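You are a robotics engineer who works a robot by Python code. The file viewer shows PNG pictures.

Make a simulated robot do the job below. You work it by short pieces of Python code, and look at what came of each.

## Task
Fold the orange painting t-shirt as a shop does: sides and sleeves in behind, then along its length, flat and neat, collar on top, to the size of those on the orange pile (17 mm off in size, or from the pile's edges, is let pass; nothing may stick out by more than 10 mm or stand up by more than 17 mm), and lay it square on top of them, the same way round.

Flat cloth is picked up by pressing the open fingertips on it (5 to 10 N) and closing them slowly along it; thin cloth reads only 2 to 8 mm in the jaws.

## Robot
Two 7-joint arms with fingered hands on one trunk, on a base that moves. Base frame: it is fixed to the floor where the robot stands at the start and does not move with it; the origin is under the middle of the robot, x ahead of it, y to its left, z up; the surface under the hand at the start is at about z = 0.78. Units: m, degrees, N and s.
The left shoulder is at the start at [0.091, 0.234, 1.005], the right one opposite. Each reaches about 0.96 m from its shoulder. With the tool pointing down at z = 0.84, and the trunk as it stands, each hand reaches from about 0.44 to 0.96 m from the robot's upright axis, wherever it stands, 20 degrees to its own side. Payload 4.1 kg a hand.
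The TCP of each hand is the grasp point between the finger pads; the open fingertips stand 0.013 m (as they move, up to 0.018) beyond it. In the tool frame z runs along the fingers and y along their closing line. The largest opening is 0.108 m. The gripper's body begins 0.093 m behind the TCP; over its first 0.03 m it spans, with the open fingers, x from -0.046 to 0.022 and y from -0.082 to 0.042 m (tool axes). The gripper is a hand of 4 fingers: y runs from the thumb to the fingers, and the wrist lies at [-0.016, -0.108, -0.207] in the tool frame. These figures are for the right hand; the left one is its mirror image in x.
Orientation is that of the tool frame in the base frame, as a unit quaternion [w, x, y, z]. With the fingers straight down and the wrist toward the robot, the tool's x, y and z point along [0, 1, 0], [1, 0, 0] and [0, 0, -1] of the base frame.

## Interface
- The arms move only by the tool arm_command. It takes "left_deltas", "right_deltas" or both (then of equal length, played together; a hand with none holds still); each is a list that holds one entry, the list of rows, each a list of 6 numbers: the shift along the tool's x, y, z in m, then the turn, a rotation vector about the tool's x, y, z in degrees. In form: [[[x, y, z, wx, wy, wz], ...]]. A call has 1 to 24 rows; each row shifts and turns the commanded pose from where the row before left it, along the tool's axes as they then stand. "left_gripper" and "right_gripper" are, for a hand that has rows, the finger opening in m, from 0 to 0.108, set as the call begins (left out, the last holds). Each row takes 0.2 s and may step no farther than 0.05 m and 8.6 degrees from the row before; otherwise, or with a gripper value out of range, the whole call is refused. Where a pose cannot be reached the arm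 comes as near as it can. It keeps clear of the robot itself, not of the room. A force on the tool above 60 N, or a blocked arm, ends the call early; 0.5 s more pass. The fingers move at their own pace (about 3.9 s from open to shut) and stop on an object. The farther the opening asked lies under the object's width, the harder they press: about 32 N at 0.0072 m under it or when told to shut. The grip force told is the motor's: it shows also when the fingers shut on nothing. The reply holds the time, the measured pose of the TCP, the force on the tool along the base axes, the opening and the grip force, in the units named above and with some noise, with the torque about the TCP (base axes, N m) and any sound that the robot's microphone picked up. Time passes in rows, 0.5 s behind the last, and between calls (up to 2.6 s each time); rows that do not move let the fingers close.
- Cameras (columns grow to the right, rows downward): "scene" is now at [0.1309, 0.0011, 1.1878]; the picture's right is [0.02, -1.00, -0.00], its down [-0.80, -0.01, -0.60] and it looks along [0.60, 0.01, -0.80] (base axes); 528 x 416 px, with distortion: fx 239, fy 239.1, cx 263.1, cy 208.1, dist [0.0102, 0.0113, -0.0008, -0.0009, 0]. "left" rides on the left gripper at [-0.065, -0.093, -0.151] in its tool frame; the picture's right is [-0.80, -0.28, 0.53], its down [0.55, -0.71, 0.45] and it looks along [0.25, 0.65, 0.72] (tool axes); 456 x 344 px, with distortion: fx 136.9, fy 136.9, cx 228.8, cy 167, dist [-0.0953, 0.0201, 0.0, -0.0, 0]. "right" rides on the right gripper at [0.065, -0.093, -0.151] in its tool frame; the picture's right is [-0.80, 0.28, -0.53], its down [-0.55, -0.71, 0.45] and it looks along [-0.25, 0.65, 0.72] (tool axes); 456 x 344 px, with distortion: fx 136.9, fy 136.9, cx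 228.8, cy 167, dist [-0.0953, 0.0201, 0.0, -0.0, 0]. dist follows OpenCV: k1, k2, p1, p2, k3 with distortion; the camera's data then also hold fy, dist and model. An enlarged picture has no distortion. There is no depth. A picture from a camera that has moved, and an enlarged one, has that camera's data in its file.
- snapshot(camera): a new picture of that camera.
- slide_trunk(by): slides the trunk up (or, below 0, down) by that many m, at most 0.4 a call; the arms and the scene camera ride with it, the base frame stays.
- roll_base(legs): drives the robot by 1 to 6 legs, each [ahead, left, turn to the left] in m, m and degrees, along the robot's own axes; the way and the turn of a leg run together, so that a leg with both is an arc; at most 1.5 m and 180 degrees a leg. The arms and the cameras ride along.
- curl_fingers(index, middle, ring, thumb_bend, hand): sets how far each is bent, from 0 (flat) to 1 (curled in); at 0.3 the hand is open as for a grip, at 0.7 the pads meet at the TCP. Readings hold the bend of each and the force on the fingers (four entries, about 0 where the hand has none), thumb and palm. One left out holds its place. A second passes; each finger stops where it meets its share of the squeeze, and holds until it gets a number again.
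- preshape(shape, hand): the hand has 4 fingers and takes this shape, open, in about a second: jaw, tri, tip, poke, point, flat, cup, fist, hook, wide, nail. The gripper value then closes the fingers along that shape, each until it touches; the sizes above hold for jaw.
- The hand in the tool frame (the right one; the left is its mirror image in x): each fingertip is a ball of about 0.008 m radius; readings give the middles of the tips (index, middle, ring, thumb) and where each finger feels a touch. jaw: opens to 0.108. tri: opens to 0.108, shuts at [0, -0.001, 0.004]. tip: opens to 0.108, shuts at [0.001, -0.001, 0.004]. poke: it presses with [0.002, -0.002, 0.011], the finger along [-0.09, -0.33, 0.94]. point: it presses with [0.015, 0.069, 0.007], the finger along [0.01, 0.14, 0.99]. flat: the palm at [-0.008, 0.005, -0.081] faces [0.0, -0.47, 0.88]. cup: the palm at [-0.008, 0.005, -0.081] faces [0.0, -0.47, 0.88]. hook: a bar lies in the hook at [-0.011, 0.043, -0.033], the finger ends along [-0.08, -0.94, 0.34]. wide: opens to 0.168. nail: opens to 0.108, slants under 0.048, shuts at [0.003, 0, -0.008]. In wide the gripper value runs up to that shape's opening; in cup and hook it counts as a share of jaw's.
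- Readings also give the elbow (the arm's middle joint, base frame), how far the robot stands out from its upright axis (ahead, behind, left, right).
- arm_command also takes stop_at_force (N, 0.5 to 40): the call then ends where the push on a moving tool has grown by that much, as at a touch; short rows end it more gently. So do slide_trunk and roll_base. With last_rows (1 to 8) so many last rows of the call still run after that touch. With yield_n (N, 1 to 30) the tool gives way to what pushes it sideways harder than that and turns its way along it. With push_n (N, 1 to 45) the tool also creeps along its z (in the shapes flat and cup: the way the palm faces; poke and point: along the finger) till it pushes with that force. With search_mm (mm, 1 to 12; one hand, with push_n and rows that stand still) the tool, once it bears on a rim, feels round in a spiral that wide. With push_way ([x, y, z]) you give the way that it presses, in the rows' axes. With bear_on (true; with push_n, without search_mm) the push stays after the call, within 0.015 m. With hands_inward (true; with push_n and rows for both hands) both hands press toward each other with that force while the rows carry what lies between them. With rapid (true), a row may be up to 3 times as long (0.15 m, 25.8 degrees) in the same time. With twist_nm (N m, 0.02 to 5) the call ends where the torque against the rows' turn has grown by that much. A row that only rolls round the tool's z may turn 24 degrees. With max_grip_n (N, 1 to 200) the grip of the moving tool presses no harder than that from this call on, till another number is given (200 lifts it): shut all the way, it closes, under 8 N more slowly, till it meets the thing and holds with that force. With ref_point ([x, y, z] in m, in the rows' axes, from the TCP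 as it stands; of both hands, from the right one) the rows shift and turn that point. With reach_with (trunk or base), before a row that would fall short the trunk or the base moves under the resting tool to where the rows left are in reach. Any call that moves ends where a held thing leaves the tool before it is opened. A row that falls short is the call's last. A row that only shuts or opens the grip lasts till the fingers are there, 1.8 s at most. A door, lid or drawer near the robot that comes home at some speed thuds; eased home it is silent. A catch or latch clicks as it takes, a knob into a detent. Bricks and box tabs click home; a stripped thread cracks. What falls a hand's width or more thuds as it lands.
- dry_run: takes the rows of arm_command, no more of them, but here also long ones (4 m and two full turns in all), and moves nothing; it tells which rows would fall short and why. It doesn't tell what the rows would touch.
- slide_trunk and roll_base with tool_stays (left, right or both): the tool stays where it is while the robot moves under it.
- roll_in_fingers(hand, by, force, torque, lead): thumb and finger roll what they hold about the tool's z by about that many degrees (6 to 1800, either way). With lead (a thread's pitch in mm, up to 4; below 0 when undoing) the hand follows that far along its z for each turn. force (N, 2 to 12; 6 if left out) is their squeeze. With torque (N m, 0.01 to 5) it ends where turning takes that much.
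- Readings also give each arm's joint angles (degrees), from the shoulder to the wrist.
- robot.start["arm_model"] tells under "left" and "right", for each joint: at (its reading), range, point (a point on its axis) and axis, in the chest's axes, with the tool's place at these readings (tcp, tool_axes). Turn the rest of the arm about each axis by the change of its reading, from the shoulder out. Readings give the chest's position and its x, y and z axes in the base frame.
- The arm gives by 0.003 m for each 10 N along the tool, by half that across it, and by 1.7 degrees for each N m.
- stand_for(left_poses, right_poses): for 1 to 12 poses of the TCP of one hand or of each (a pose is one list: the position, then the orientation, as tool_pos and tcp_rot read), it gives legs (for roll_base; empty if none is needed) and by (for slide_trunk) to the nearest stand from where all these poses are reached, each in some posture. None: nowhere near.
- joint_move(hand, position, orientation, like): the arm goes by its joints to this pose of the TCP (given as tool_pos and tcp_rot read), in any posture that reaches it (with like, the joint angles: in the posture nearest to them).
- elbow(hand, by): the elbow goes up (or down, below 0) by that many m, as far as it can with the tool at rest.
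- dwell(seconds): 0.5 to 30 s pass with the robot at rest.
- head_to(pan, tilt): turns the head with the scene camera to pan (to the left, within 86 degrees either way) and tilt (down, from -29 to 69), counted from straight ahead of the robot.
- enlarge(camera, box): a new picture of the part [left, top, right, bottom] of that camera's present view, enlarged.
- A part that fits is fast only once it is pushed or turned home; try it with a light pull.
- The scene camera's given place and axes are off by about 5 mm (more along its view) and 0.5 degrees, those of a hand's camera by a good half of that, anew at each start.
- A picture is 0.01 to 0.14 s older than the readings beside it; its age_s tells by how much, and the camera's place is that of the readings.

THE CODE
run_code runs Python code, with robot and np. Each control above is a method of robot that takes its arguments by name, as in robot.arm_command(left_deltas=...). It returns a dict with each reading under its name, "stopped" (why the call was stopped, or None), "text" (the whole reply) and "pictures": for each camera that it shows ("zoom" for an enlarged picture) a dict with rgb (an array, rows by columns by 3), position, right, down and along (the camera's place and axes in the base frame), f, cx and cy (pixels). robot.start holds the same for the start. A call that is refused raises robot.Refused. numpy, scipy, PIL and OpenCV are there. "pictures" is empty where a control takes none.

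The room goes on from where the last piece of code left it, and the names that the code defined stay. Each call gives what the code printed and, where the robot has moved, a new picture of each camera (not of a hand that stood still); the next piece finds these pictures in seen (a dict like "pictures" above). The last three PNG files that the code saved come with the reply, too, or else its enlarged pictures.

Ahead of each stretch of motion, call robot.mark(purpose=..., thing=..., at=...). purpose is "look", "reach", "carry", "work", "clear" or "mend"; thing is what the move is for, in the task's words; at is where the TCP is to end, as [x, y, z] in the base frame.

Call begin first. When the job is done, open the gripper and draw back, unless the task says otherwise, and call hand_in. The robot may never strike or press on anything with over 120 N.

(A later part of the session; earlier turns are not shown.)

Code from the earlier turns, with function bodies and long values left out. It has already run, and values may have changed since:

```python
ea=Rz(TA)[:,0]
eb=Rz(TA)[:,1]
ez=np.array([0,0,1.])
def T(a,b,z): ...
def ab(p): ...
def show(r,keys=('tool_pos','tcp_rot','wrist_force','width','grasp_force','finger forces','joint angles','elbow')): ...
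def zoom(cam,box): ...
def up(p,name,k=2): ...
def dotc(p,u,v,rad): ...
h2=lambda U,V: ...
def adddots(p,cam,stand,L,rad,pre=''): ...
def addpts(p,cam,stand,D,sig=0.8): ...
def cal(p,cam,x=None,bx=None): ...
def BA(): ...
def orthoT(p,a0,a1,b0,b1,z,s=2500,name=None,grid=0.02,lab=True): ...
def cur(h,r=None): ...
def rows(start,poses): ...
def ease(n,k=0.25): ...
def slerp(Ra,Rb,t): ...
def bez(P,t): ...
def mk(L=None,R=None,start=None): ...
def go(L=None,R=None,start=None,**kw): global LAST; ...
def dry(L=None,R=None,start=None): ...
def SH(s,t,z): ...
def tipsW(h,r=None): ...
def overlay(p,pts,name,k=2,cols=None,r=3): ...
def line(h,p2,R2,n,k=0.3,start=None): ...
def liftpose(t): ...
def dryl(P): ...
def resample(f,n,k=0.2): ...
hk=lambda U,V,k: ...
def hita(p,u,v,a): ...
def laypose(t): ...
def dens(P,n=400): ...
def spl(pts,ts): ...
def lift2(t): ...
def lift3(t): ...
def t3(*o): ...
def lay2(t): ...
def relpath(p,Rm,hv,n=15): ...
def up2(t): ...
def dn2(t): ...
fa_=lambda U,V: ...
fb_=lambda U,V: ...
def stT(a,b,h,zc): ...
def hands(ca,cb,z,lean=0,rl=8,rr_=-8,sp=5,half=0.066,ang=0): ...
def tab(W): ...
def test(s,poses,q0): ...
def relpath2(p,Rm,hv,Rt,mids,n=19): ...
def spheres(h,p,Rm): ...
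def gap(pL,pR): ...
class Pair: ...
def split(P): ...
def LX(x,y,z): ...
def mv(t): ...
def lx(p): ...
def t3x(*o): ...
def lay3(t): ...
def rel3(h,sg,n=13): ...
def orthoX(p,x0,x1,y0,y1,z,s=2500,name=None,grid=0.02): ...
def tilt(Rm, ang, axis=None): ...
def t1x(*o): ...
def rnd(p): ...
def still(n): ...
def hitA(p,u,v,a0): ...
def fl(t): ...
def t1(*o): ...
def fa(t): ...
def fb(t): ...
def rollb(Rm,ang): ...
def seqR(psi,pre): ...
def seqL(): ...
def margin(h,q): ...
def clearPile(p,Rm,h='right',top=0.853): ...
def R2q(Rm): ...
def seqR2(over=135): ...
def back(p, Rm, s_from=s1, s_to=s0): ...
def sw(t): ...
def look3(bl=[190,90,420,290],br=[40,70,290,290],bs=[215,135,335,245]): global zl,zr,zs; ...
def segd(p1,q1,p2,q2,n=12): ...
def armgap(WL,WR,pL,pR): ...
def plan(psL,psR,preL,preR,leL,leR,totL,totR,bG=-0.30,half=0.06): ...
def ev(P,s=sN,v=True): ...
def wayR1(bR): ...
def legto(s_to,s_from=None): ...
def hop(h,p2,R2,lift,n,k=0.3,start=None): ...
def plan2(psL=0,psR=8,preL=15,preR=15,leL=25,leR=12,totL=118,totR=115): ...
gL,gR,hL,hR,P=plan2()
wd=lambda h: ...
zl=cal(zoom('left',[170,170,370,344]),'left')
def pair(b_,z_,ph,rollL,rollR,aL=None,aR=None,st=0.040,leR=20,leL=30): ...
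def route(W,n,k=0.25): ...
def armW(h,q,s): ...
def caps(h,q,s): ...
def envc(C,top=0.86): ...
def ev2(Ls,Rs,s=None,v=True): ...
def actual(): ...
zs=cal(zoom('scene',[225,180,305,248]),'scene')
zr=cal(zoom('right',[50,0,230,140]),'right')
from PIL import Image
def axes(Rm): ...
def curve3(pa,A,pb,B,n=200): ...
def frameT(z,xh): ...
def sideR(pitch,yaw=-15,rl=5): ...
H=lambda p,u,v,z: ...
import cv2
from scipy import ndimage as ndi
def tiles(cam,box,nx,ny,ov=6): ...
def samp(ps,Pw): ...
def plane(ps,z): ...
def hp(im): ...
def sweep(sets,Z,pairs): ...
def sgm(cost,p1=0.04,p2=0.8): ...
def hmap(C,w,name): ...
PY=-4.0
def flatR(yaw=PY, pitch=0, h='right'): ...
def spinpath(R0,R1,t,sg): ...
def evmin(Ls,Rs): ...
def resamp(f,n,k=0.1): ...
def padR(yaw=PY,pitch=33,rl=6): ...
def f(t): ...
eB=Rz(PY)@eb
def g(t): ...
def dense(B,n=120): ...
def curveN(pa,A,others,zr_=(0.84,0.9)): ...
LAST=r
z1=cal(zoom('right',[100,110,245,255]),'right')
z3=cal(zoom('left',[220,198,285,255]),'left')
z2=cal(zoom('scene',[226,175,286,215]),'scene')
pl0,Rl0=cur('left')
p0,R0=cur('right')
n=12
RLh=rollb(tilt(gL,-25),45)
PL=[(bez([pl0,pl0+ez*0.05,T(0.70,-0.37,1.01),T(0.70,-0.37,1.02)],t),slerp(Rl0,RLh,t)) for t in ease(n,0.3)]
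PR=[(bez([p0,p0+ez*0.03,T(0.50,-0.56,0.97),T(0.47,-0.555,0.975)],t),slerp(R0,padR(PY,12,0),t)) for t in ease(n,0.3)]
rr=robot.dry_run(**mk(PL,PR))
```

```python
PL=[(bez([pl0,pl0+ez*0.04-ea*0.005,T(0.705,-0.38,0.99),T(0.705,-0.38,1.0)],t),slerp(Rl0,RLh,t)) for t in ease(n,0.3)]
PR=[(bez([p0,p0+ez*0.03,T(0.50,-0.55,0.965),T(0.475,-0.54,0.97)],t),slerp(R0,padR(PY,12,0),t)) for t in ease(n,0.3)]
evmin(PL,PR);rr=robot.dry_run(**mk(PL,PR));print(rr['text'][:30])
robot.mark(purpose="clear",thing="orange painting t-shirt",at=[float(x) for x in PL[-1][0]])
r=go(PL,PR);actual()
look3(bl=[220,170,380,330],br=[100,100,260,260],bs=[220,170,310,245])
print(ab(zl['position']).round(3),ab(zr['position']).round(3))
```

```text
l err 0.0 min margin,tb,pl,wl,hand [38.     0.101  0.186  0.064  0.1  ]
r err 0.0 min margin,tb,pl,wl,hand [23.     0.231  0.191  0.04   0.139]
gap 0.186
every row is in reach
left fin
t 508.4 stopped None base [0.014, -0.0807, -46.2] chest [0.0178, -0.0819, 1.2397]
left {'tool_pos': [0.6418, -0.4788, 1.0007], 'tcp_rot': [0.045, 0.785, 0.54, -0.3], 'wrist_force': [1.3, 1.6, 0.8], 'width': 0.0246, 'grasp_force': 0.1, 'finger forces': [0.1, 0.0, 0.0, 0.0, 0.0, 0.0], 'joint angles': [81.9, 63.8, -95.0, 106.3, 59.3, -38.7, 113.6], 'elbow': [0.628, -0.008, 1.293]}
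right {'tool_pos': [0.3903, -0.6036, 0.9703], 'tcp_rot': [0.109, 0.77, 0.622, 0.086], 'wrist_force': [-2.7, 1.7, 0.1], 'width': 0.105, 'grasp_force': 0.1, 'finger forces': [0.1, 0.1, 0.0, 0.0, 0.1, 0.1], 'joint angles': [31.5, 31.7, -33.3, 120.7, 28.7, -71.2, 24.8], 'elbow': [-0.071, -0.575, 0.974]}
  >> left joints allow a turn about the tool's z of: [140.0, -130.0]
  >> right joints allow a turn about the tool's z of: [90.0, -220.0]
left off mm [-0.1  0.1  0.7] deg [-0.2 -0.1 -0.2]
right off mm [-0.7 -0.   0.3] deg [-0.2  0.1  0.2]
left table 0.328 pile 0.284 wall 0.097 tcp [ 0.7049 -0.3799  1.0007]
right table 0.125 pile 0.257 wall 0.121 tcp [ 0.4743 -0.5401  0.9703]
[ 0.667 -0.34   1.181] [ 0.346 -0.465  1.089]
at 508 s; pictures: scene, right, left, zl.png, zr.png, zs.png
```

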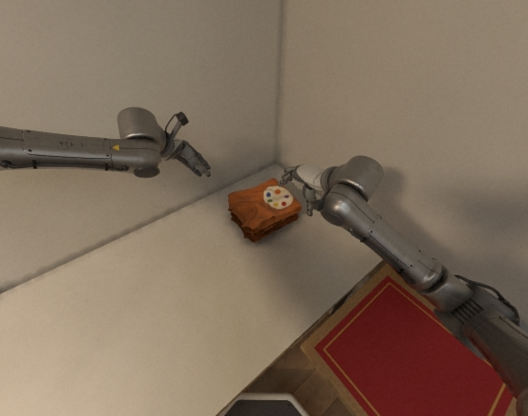

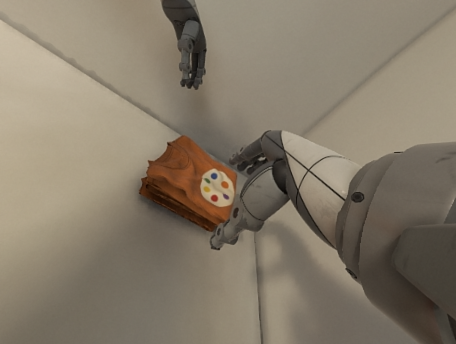

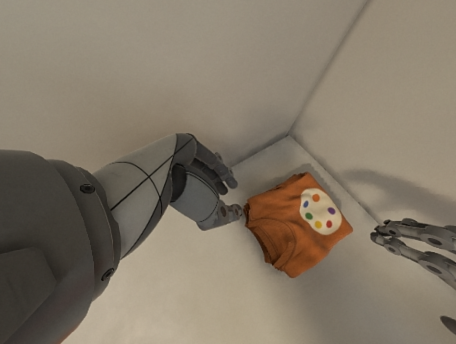

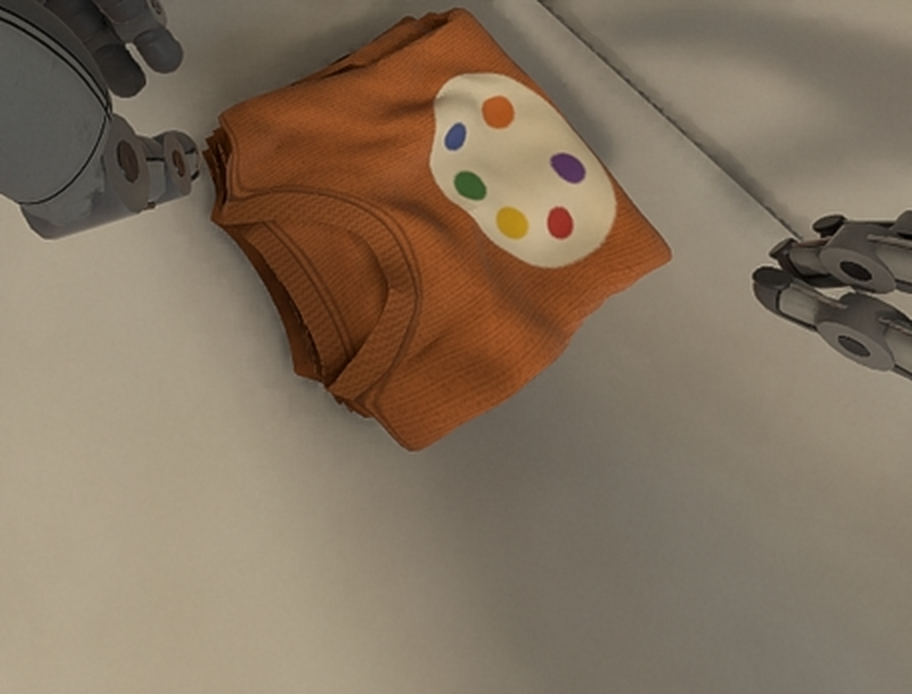

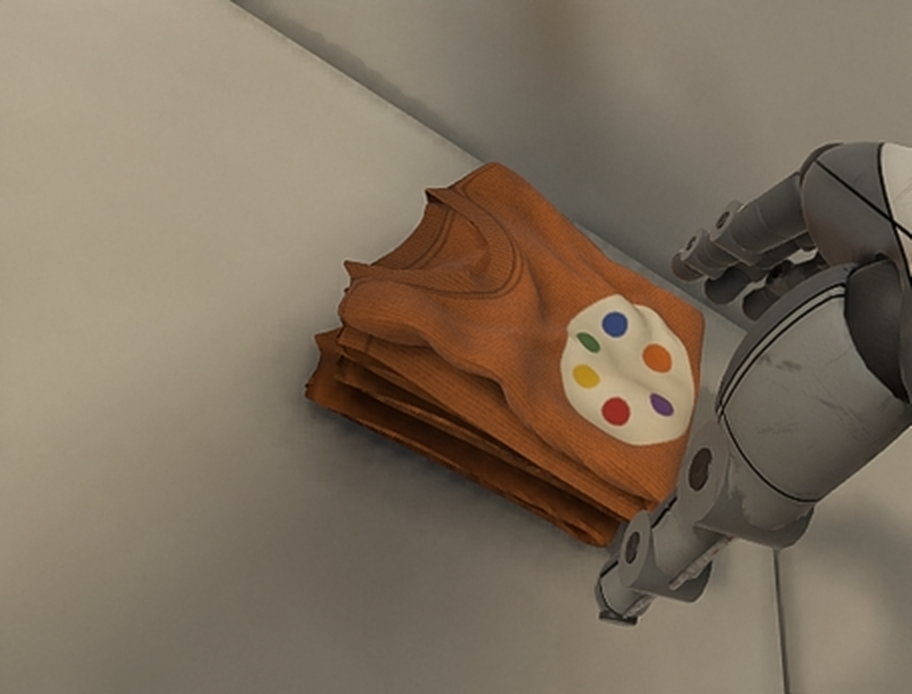

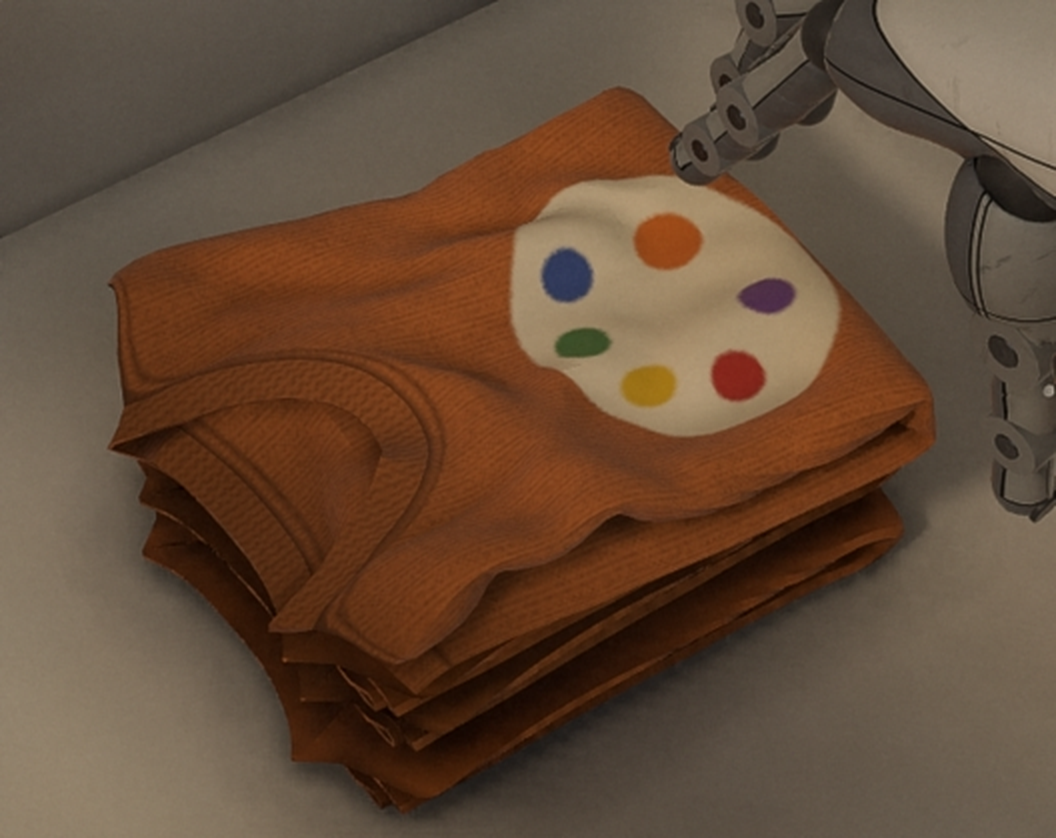

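```python
z3=cal(zoom('left',[236,165,322,230]),'left');up(z3,'c.png',2)
z5=cal(zoom('left',[235,165,360,285]),'left')
orthoT(z5,0.49,0.72,-0.66,-0.38,0.858,3500,'o.png')
z1=cal(zoom('right',[150,128,245,205]),'right');up(z1,'a.png',2)
```

```text
at 508 s; pictures: c.png, o.png, a.png
```

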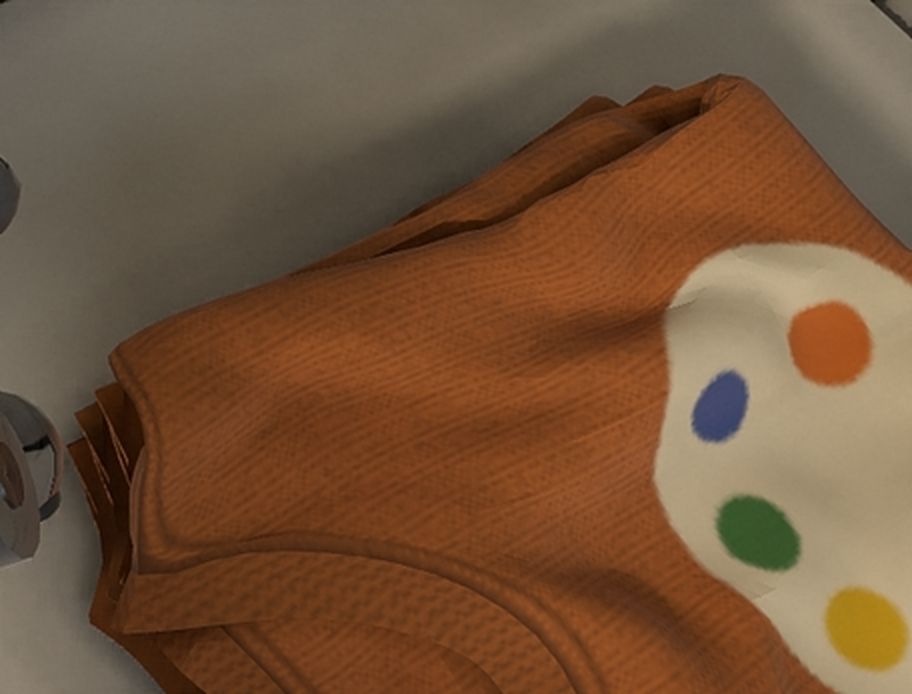

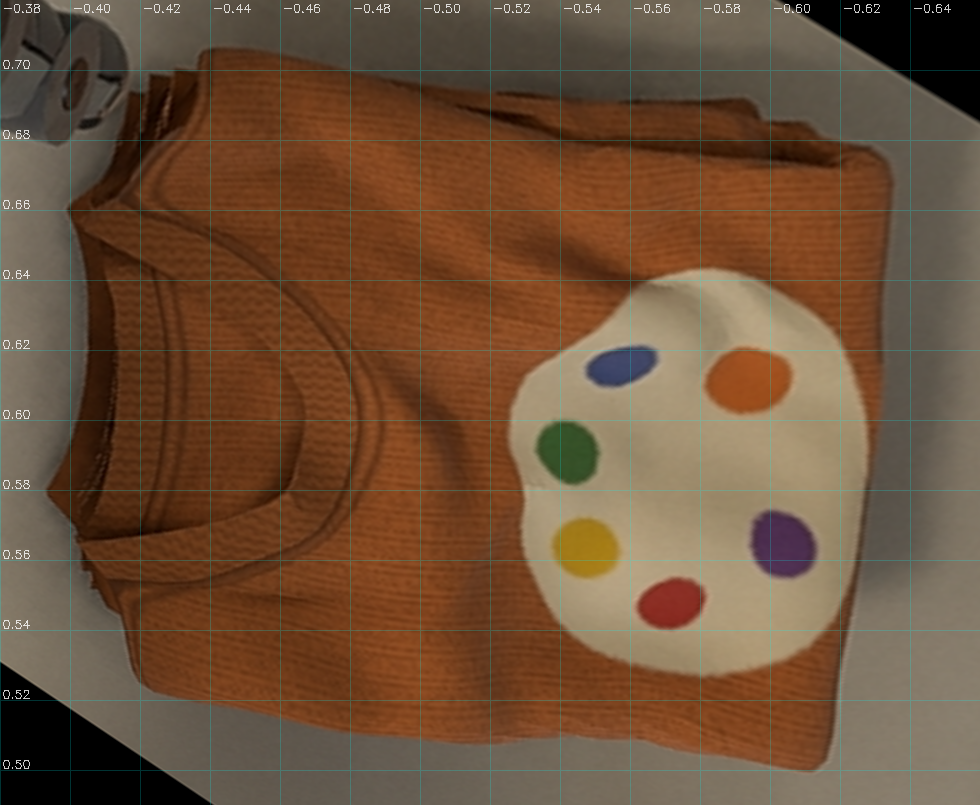

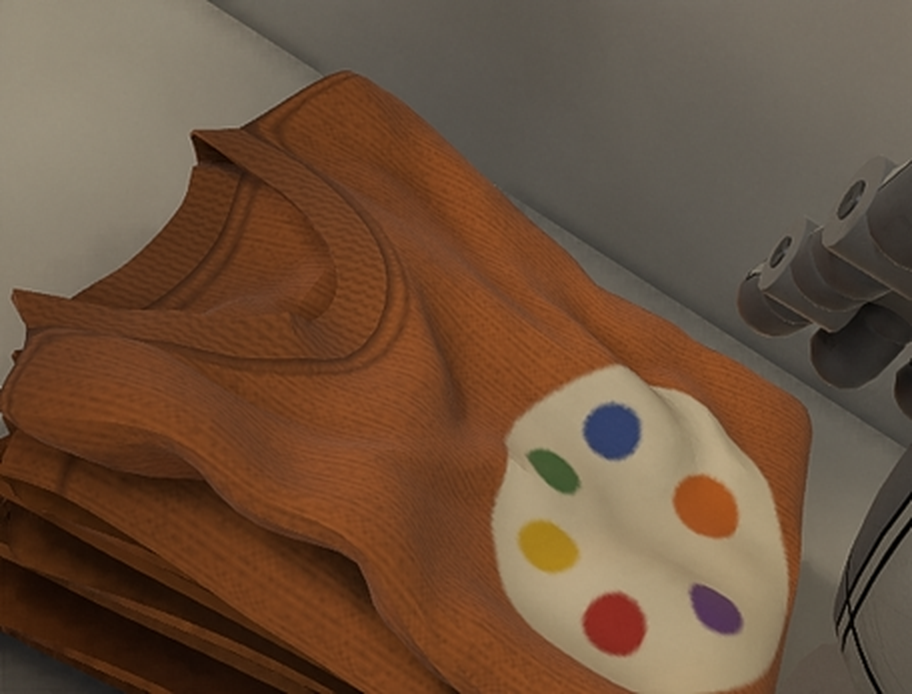

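```python
TS=tiles('scene',[226,176,304,238],1,1,3);TR=tiles('right',[150,134,240,226],2,2,4);TL=tiles('left',[243,171,355,280],2,2,4)
Z=np.arange(0.848,0.89,0.001)
C=sweep((TS,TR,TL),Z,((0,1),(0,2),(1,2)))
def hmap2(C,w,name,p1=0.12):
    cost=-(C*np.array(w)[None,:,None,None]).sum(1);Hm=Z[sgm(cost,p1,3.0).argmin(0)];Hm=ndi.median_filter(Hm,3)
    col=cv2.applyColorMap(((Hm-0.845)/0.045*255).clip(0,255).astype(np.uint8),cv2.COLORMAP_TURBO)[...,::-1]
    col=cv2.resize(col,(1000,880),interpolation=cv2.INTER_NEAREST)
    base=cv2.resize((plane(TL,0.864)*1.5).clip(0,255).astype(np.uint8),(1000,880));gm=(base[...,0].astype(int)-base[...,2]>70)|(base.mean(2)>185)
    col=(col*(0.35+0.65*gm[...,None])).astype(np.uint8)
    for i in range(5,Hm.shape[0],7):
        for j in range(4,Hm.shape[1],7): cv2.putText(col,'%d'%round(1000*(Hm[i,j]-0.8)),(int(j*6.4)-8,int(i*6.4)+5),0,0.45,(0,0,0),1)
    Image.fromarray(col).save(name);return Hm
Hm=hmap2(C,(0.7,1,1),'h.png')
for n_,x in zip('lr',(TL,TR)): Image.fromarray((plane(x,0.866)*1.5).clip(0,255).astype(np.uint8)).resize((1000,880),Image.LANCZOS).save(f'p_{n_}.png')
```

```text
at 508 s; pictures: h.png, p_l.png, p_r.png
```

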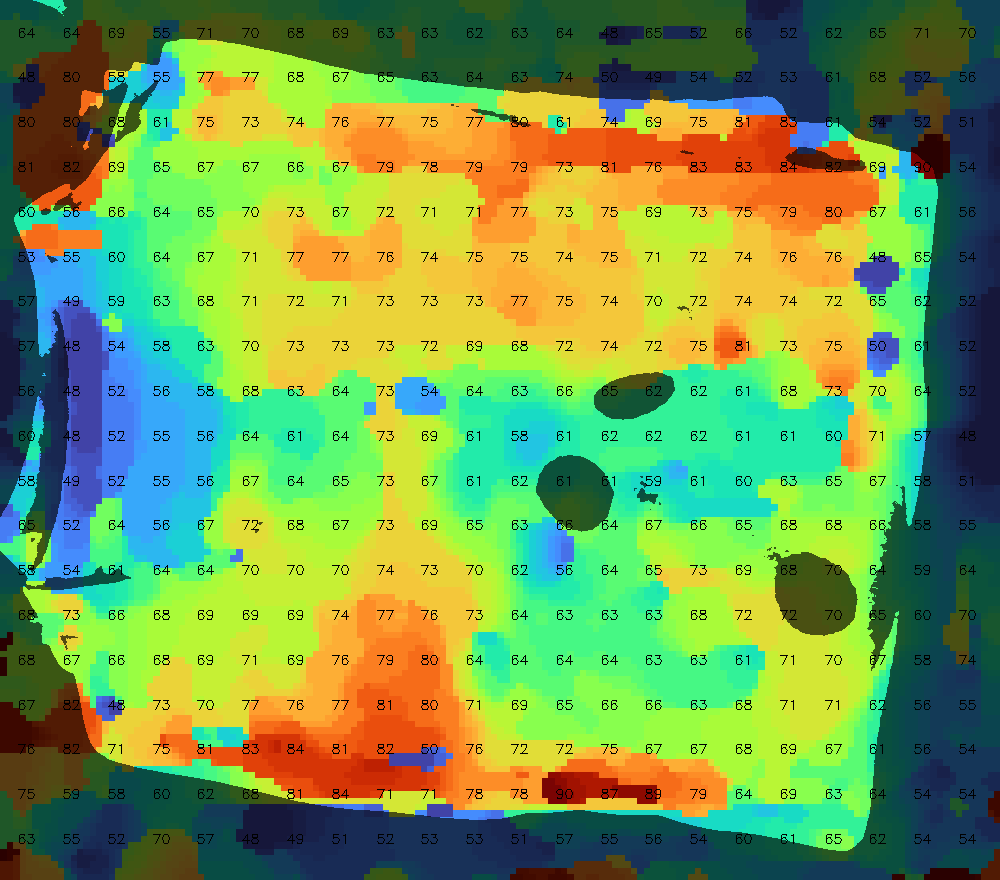

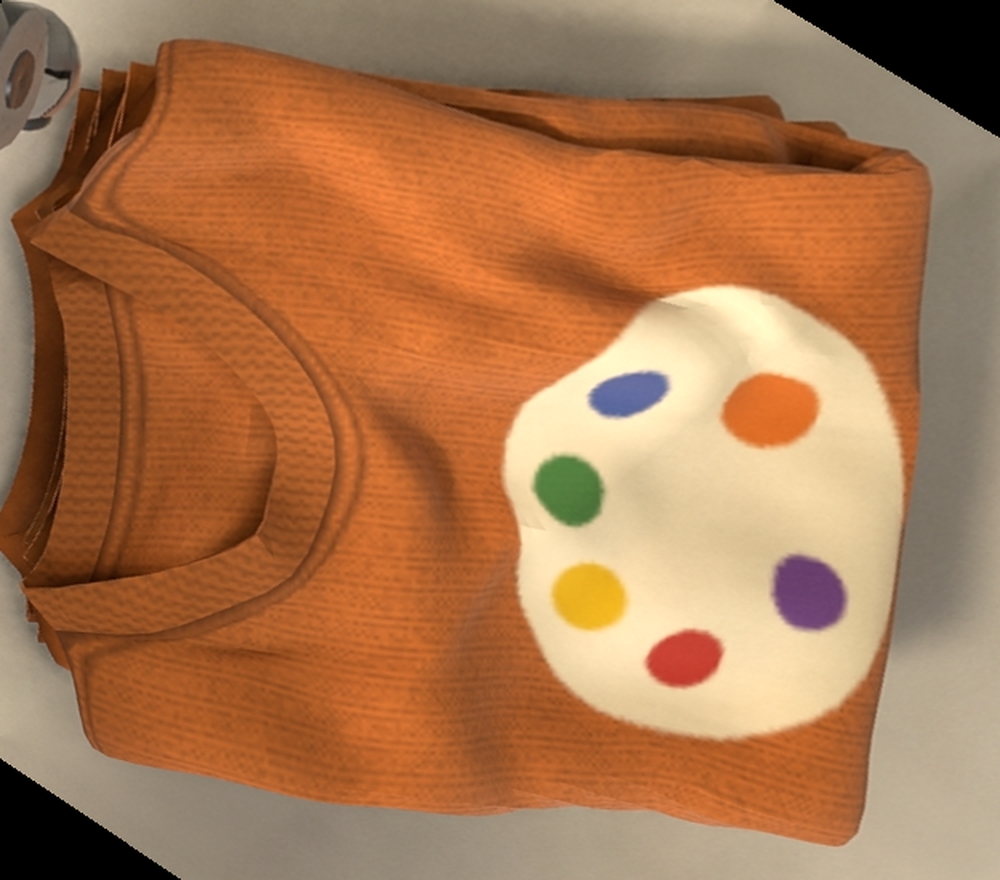

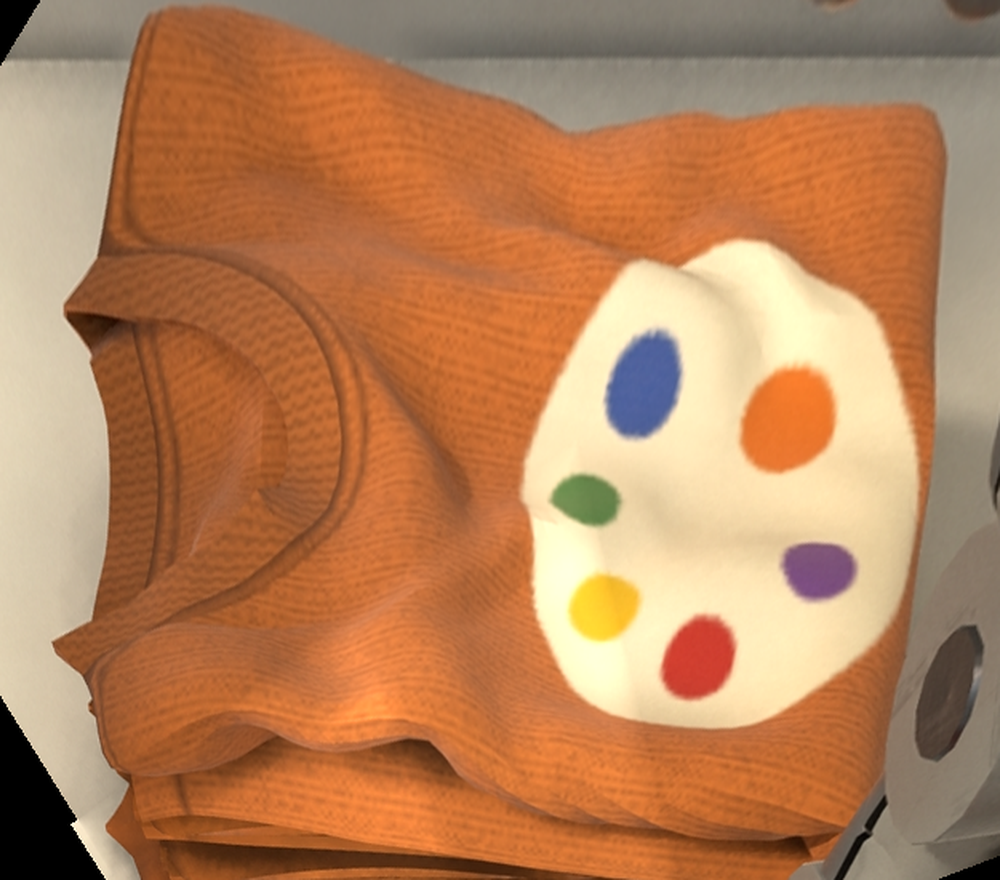

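```python
p0,R0=cur('right');tj=np.array(LAST['right_fingertips']);print(tj)
RK=padR(PY,26,-4)
m1=T(0.541,-0.483,0.861);p1=m1-RK@tj[1]
print(np.array([ab(p1+RK@t) for t in tj]).round(4))
PR=[(bez([p0,p0+(p1-p0)*[0.6,0.6,0.2],p1+ez*0.05,p1],t),slerp(R0,RK,min(1,t/0.7))) for t in ease(11,0.35)];PR+=[PR[-1]]*2
evmin([cur('left')]*len(PR),PR);rr=robot.dry_run(**mk(None,PR));print(rr['text'][:30])
if 'every row is in reach' in rr['text']:
    robot.mark(purpose="work",thing="orange painting t-shirt",at=[float(x) for x in PR[-1][0]])
    r=go(None,PR);actual();print(r.get('right_mean force'),np.array([ab(x) for x in tipsW('right')]).round(4).tolist())
    look3(bl=[235,165,375,295],br=[130,60,300,230],bs=[220,170,310,245])
```

```text
[[ 0.0091  0.0609  0.0037]
 [-0.0099  0.0622  0.0036]
 [-0.0272  0.061  -0.0002]
 [-0.0074 -0.0609  0.0018]]
[[ 0.541  -0.464   0.8622]
 [ 0.541  -0.483   0.861 ]
 [ 0.5384 -0.5004  0.8635]
 [ 0.4184 -0.4717  0.8586]]
l err 0.0 min margin,tb,pl,wl,hand [38.     0.287  0.282  0.096  0.222]
r err 0.0 min margin,tb,pl,wl,hand [23.     0.187  0.163  0.047  0.094]
gap 0.188
every row is in reach
right fi
t 511.2 stopped None base [0.014, -0.0807, -46.2] chest [0.0179, -0.0817, 1.2397]
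left {'tool_pos': [0.6419, -0.4787, 1.0005], 'tcp_rot': [0.044, 0.785, 0.54, -0.299], 'wrist_force': [-0.2, 1.0, 2.0], 'width': 0.0246, 'grasp_force': 0.2, 'finger forces': [0.0, 0.0, 0.1, 0.0, 0.0, 0.0], 'joint angles': [81.9, 63.8, -95.0, 106.3, 59.4, -38.8, 113.6], 'elbow': [0.627, -0.009, 1.293]}
right {'tool_pos': [0.4071, -0.5336, 0.8637], 'tcp_rot': [-0.006, 0.781, 0.623, 0.043], 'wrist_force': [-1.5, 1.6, 1.4], 'width': 0.105, 'grasp_force': 0.0, 'finger forces': [0.1, 0.0, 0.0, 0.1, 0.1, 0.0], 'joint angles': [30.7, 23.8, -42.5, 111.8, 26.6, -75.4, 28.8], 'elbow': [-0.037, -0.538, 0.947]}
  >> right joints allow a turn about the tool's z of: [80.0, -210.0]
right off mm [1.2 0.3 0.6] deg [ 0.2 -0.6 -0.4]
left table 0.328 pile 0.284 wall 0.097 tcp [ 0.7049 -0.3798  1.0005]
right table 0.098 pile 0.164 wall 0.163 tcp [ 0.4807 -0.4684  0.8637]
[-1.36, 1.42, 1.31] [[0.5422, -0.4639, 0.8634], [0.5421, -0.4829, 0.8621], [0.5394, -0.5003, 0.8646], [0.4196, -0.4708, 0.8587]]
at 511 s; pictures: scene, right, zl.png, zr.png, zs.png
```

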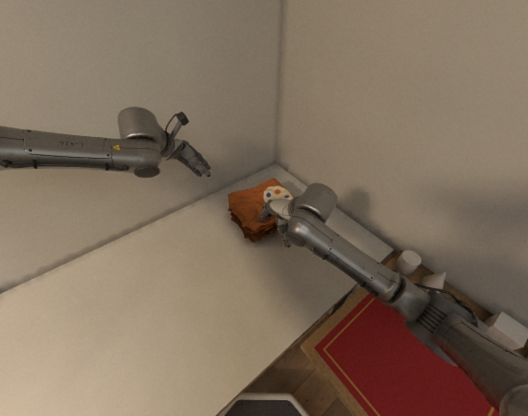

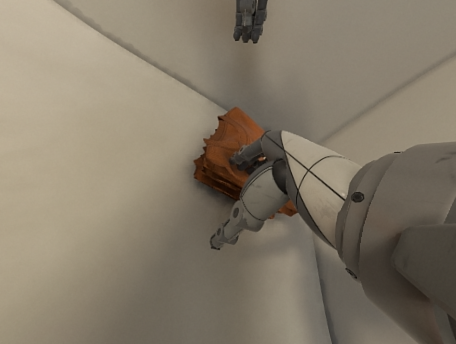

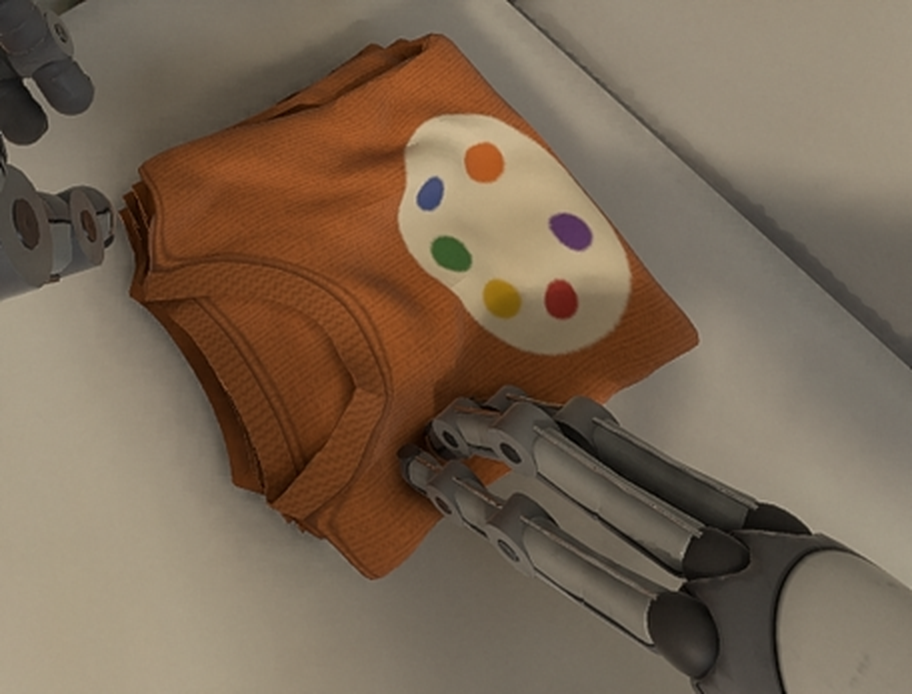

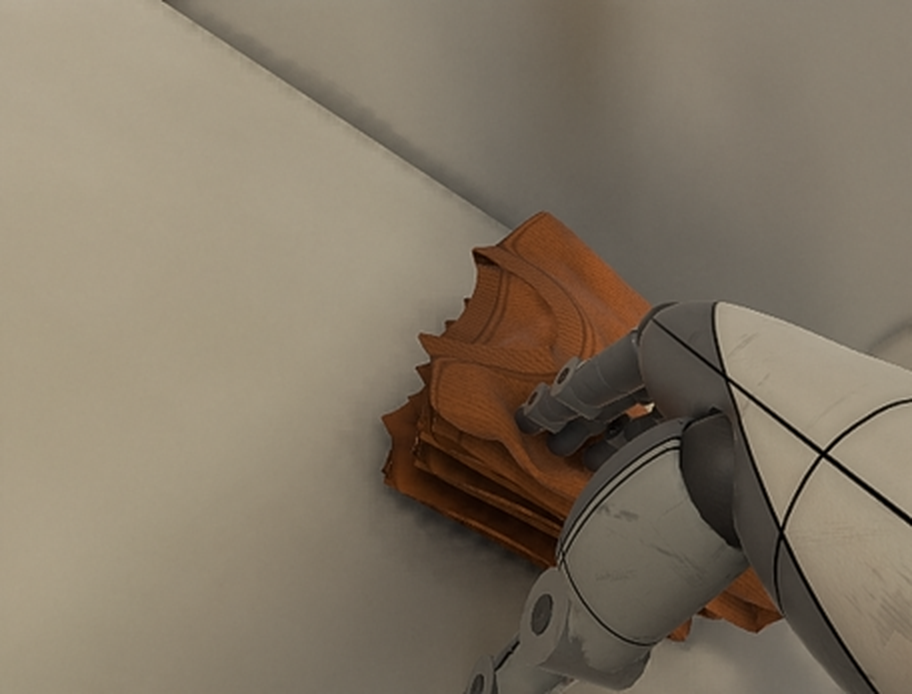

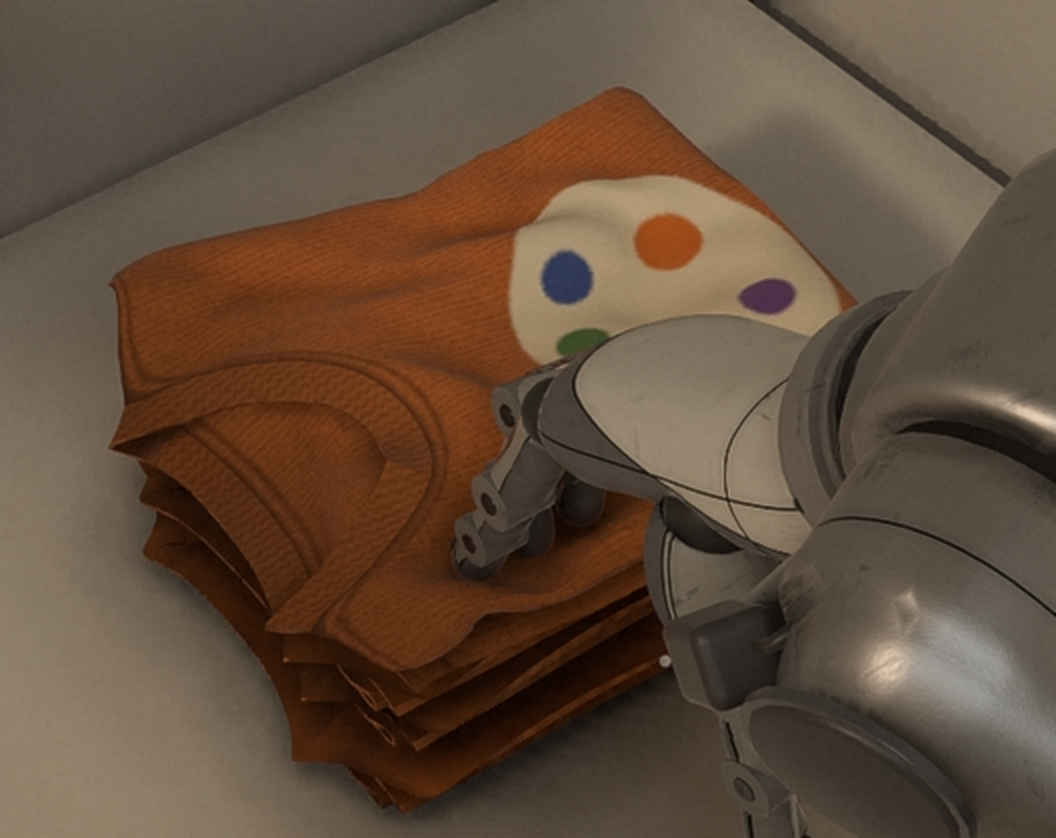

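```python
p0,R0=cur('right')
pe=p0-ez*0.002+eB*0.005
PR=[(p0-ez*0.002,R0)]+[(p0-ez*0.002+eB*0.005*t,R0) for t in ease(4,0.3)]+[(pe,R0)]*3
robot.mark(purpose="work",thing="orange painting t-shirt",at=[float(x) for x in pe])
r=go(None,PR);print(r.get('right_mean force'),np.array([ab(x) for x in tipsW('right')]).round(4).tolist())
if r['stopped'] is None:
    p0,R0=cur('right');pr_=T(0.46,-0.53,0.95)
    PR=[(bez([p0,p0+ez*0.05,pr_+eb*0.02,pr_],t),slerp(R0,padR(PY,14,0),max(0,(t-0.2)/0.8))) for t in ease(9,0.35)]
    robot.mark(purpose="clear",thing="orange painting t-shirt",at=[float(x) for x in pr_])
    r=go(None,PR);actual()
look3(bl=[235,165,375,295],br=[120,110,260,250],bs=[220,170,310,245])
```

```text
t 513.1 stopped None base [0.014, -0.0808, -46.2] chest [0.0177, -0.0818, 1.2397]
left {'tool_pos': [0.6418, -0.4788, 1.0006], 'tcp_rot': [0.044, 0.785, 0.54, -0.299], 'wrist_force': [0.3, 0.8, 3.0], 'width': 0.0246, 'grasp_force': 0.0, 'finger forces': [0.0, 0.0, 0.0, 0.0, 0.0, 0.0], 'joint angles': [81.9, 63.8, -95.0, 106.3, 59.4, -38.8, 113.6], 'elbow': [0.627, -0.009, 1.293]}
right {'tool_pos': [0.4077, -0.5295, 0.8622], 'tcp_rot': [-0.005, 0.782, 0.621, 0.043], 'wrist_force': [-2.6, 0.0, 1.6], 'width': 0.1035, 'grasp_force': 0.0, 'finger forces': [0.0, 0.0, 0.0, 0.1, 0.0, 0.1], 'joint angles': [30.4, 23.4, -42.9, 112.0, 25.6, -75.4, 29.3], 'elbow': [-0.036, -0.535, 0.944]}
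  >> right joints allow a turn about the tool's z of: [80.0, -210.0]
right off mm [-0.5 -0.8  0.5] deg [-0.1 -0.1 -0.3]
[-2.12, 0.4, 1.7] [[0.5426, -0.4603, 0.8627], [0.542, -0.479, 0.8607], [0.5392, -0.4964, 0.8632], [0.4196, -0.4664, 0.8571]]
t 515.5 stopped None base [0.014, -0.0807, -46.2] chest [0.0176, -0.0821, 1.2404]
left {'tool_pos': [0.6417, -0.479, 1.0006], 'tcp_rot': [0.044, 0.785, 0.54, -0.299], 'wrist_force': [0.4, 0.0, 2.8], 'width': 0.0246, 'grasp_force': 0.1, 'finger forces': [0.0, 0.0, 0.1, 0.0, 0.0, 0.0], 'joint angles': [81.8, 63.8, -95.0, 106.3, 59.3, -38.7, 113.6], 'elbow': [0.628, -0.009, 1.293]}
right {'tool_pos': [0.3782, -0.5914, 0.9487], 'tcp_rot': [0.091, 0.772, 0.624, 0.074], 'wrist_force': [-2.5, 0.8, 0.3], 'width': 0.1044, 'grasp_force': 0.0, 'finger forces': [0.1, 0.0, 0.1, 0.0, 0.1, 0.0], 'joint angles': [29.8, 32.3, -35.3, 121.7, 27.8, -71.9, 26.0], 'elbow': [-0.081, -0.571, 0.97]}
  >> right joints allow a turn about the tool's z of: [90.0, -230.0]
right off mm [ 0.6  0.1 -1.3] deg [0.2 0.5 0.3]
left table 0.328 pile 0.284 wall 0.097 tcp [ 0.7048 -0.3801  1.0006]
right table 0.121 pile 0.247 wall 0.124 tcp [ 0.4605 -0.5298  0.9487]
at 516 s; pictures: scene, right, zl.png, zr.png, zs.png
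```

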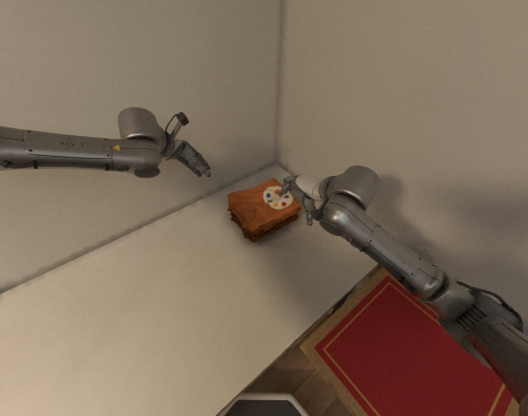

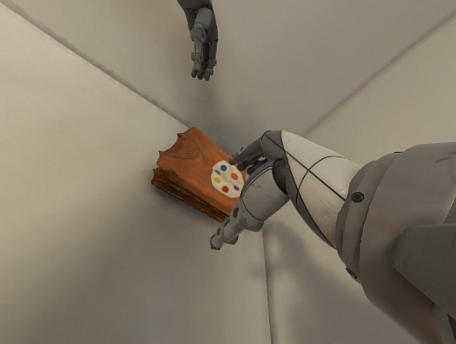

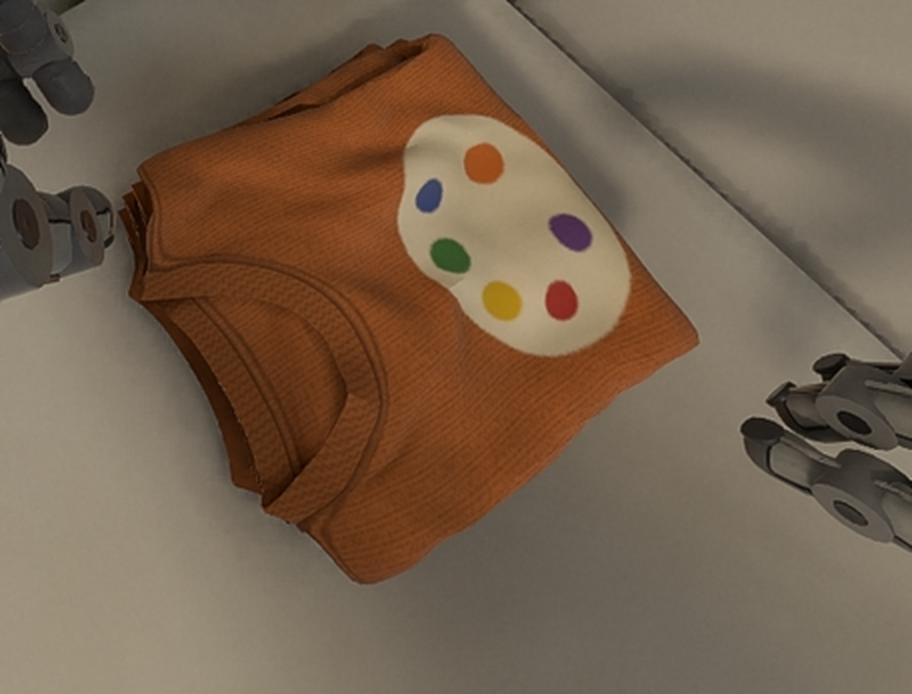

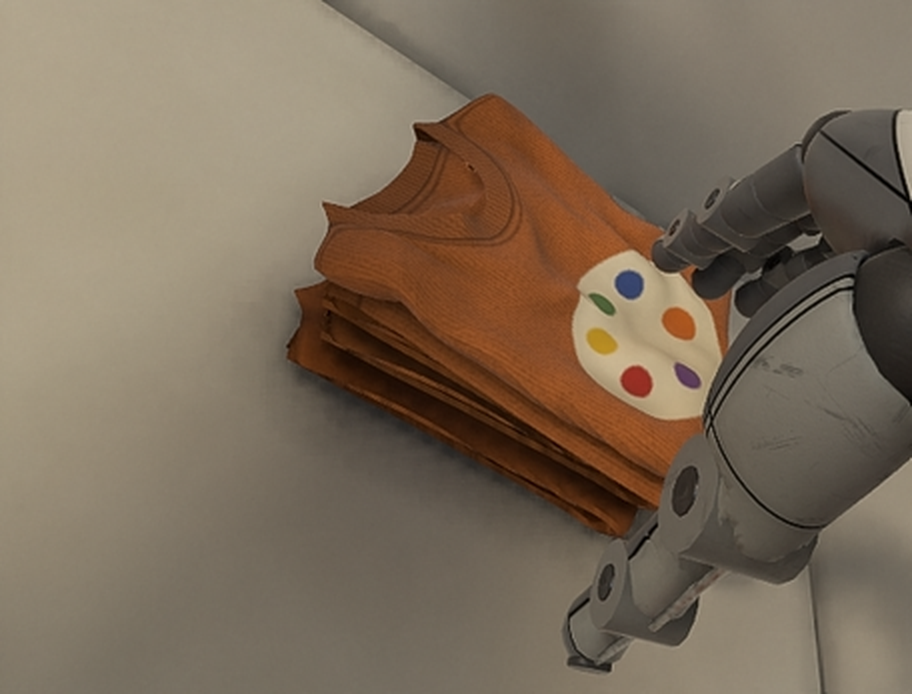

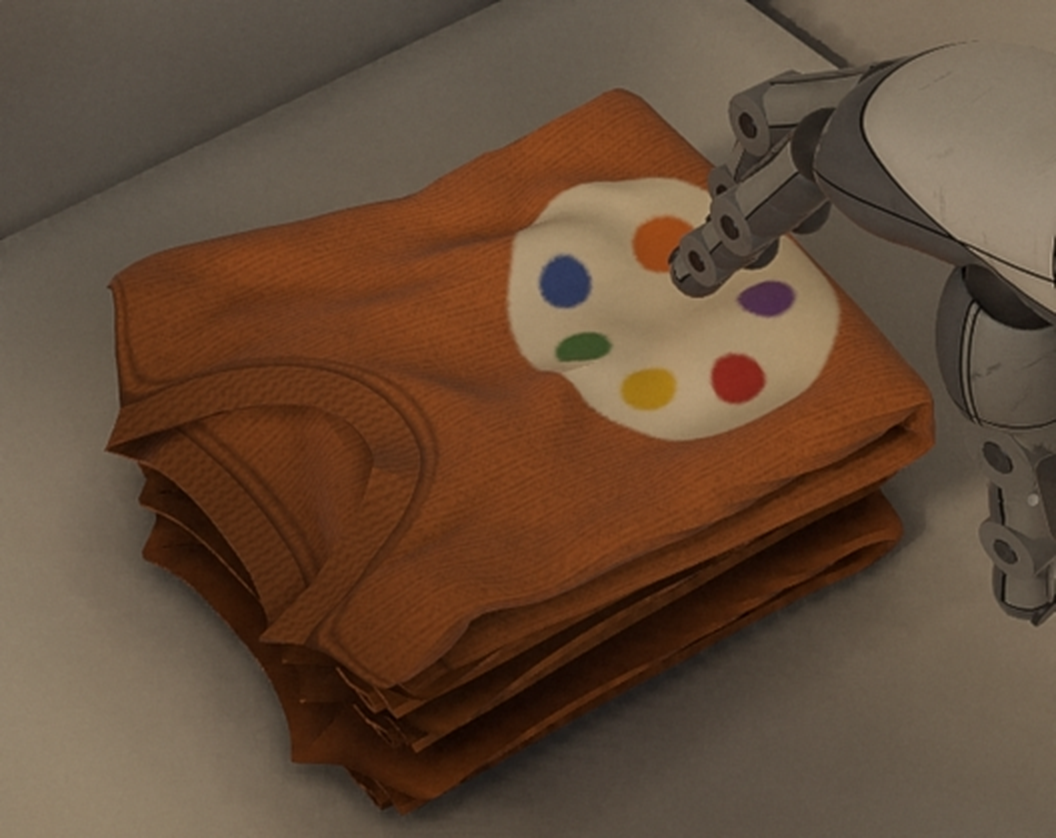

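```python
ft=t3((zs,106,449),(zl,140,302),(zr,415,125));nt=t3((zs,261,640),(zl,264,510),(zr,322,203));ns=t3((zs,385,688),(zl,362,583),(zr,315,265))
fs_=t3((zs,108,287),(zl,138,168))
print('far tip',ft,'\nnear tip',nt,'\nnear shoulder',ns,'\nfar shoulder',fs_)
print('near fold',t3((zs,933,440),(zl,698,342)),'far fold',t3((zs,618,89),(zl,440,36)))
print('pile bottom near tip',t3((zs,293,762),(zl,234,484),(zr,295,291)),'top near tip',t3((zs,283,661),(zr,326,279)))
TS=tiles('scene',[226,176,304,238],1,1,3);TR=tiles('right',[152,126,240,222],2,2,4);TL=tiles('left',[243,171,355,282],2,2,4)
C=sweep((TS,TR,TL),Z,((0,1),(0,2),(1,2)))
Hm=hmap2(C,(0.7,1,1),'h.png')
z5=cal(zoom('left',[235,165,360,285]),'left')
orthoT(z5,0.49,0.72,-0.66,-0.38,0.858,3500,'o.png')
z1=cal(zoom('right',[146,122,246,222]),'right');up(z1,'a.png',2)
```

```text
far tip (array([ 0.6561, -0.4049,  0.8505]), array([1.6, 1.5, 3. ])) 
near tip (array([ 0.5641, -0.4002,  0.8506]), array([1.2, 0.5, 1.6])) 
near shoulder (array([ 0.5259, -0.4165,  0.8547]), array([1.5, 0.2, 1.6])) 
far shoulder (array([ 0.7052, -0.4364,  0.863 ]), array([0.4, 0.4]))
near fold (array([ 0.5004, -0.6081,  0.8568]), array([4.2, 4.2])) far fold (array([ 0.6736, -0.6202,  0.872 ]), array([0.3, 0.3]))
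pile bottom near tip (array([ 0.5616, -0.4054,  0.7901]), array([1.5, 0.7, 1.9])) top near tip (array([ 0.5807, -0.4167,  0.7991]), array([7., 7.]))
at 516 s; pictures: h.png, o.png, a.png
```

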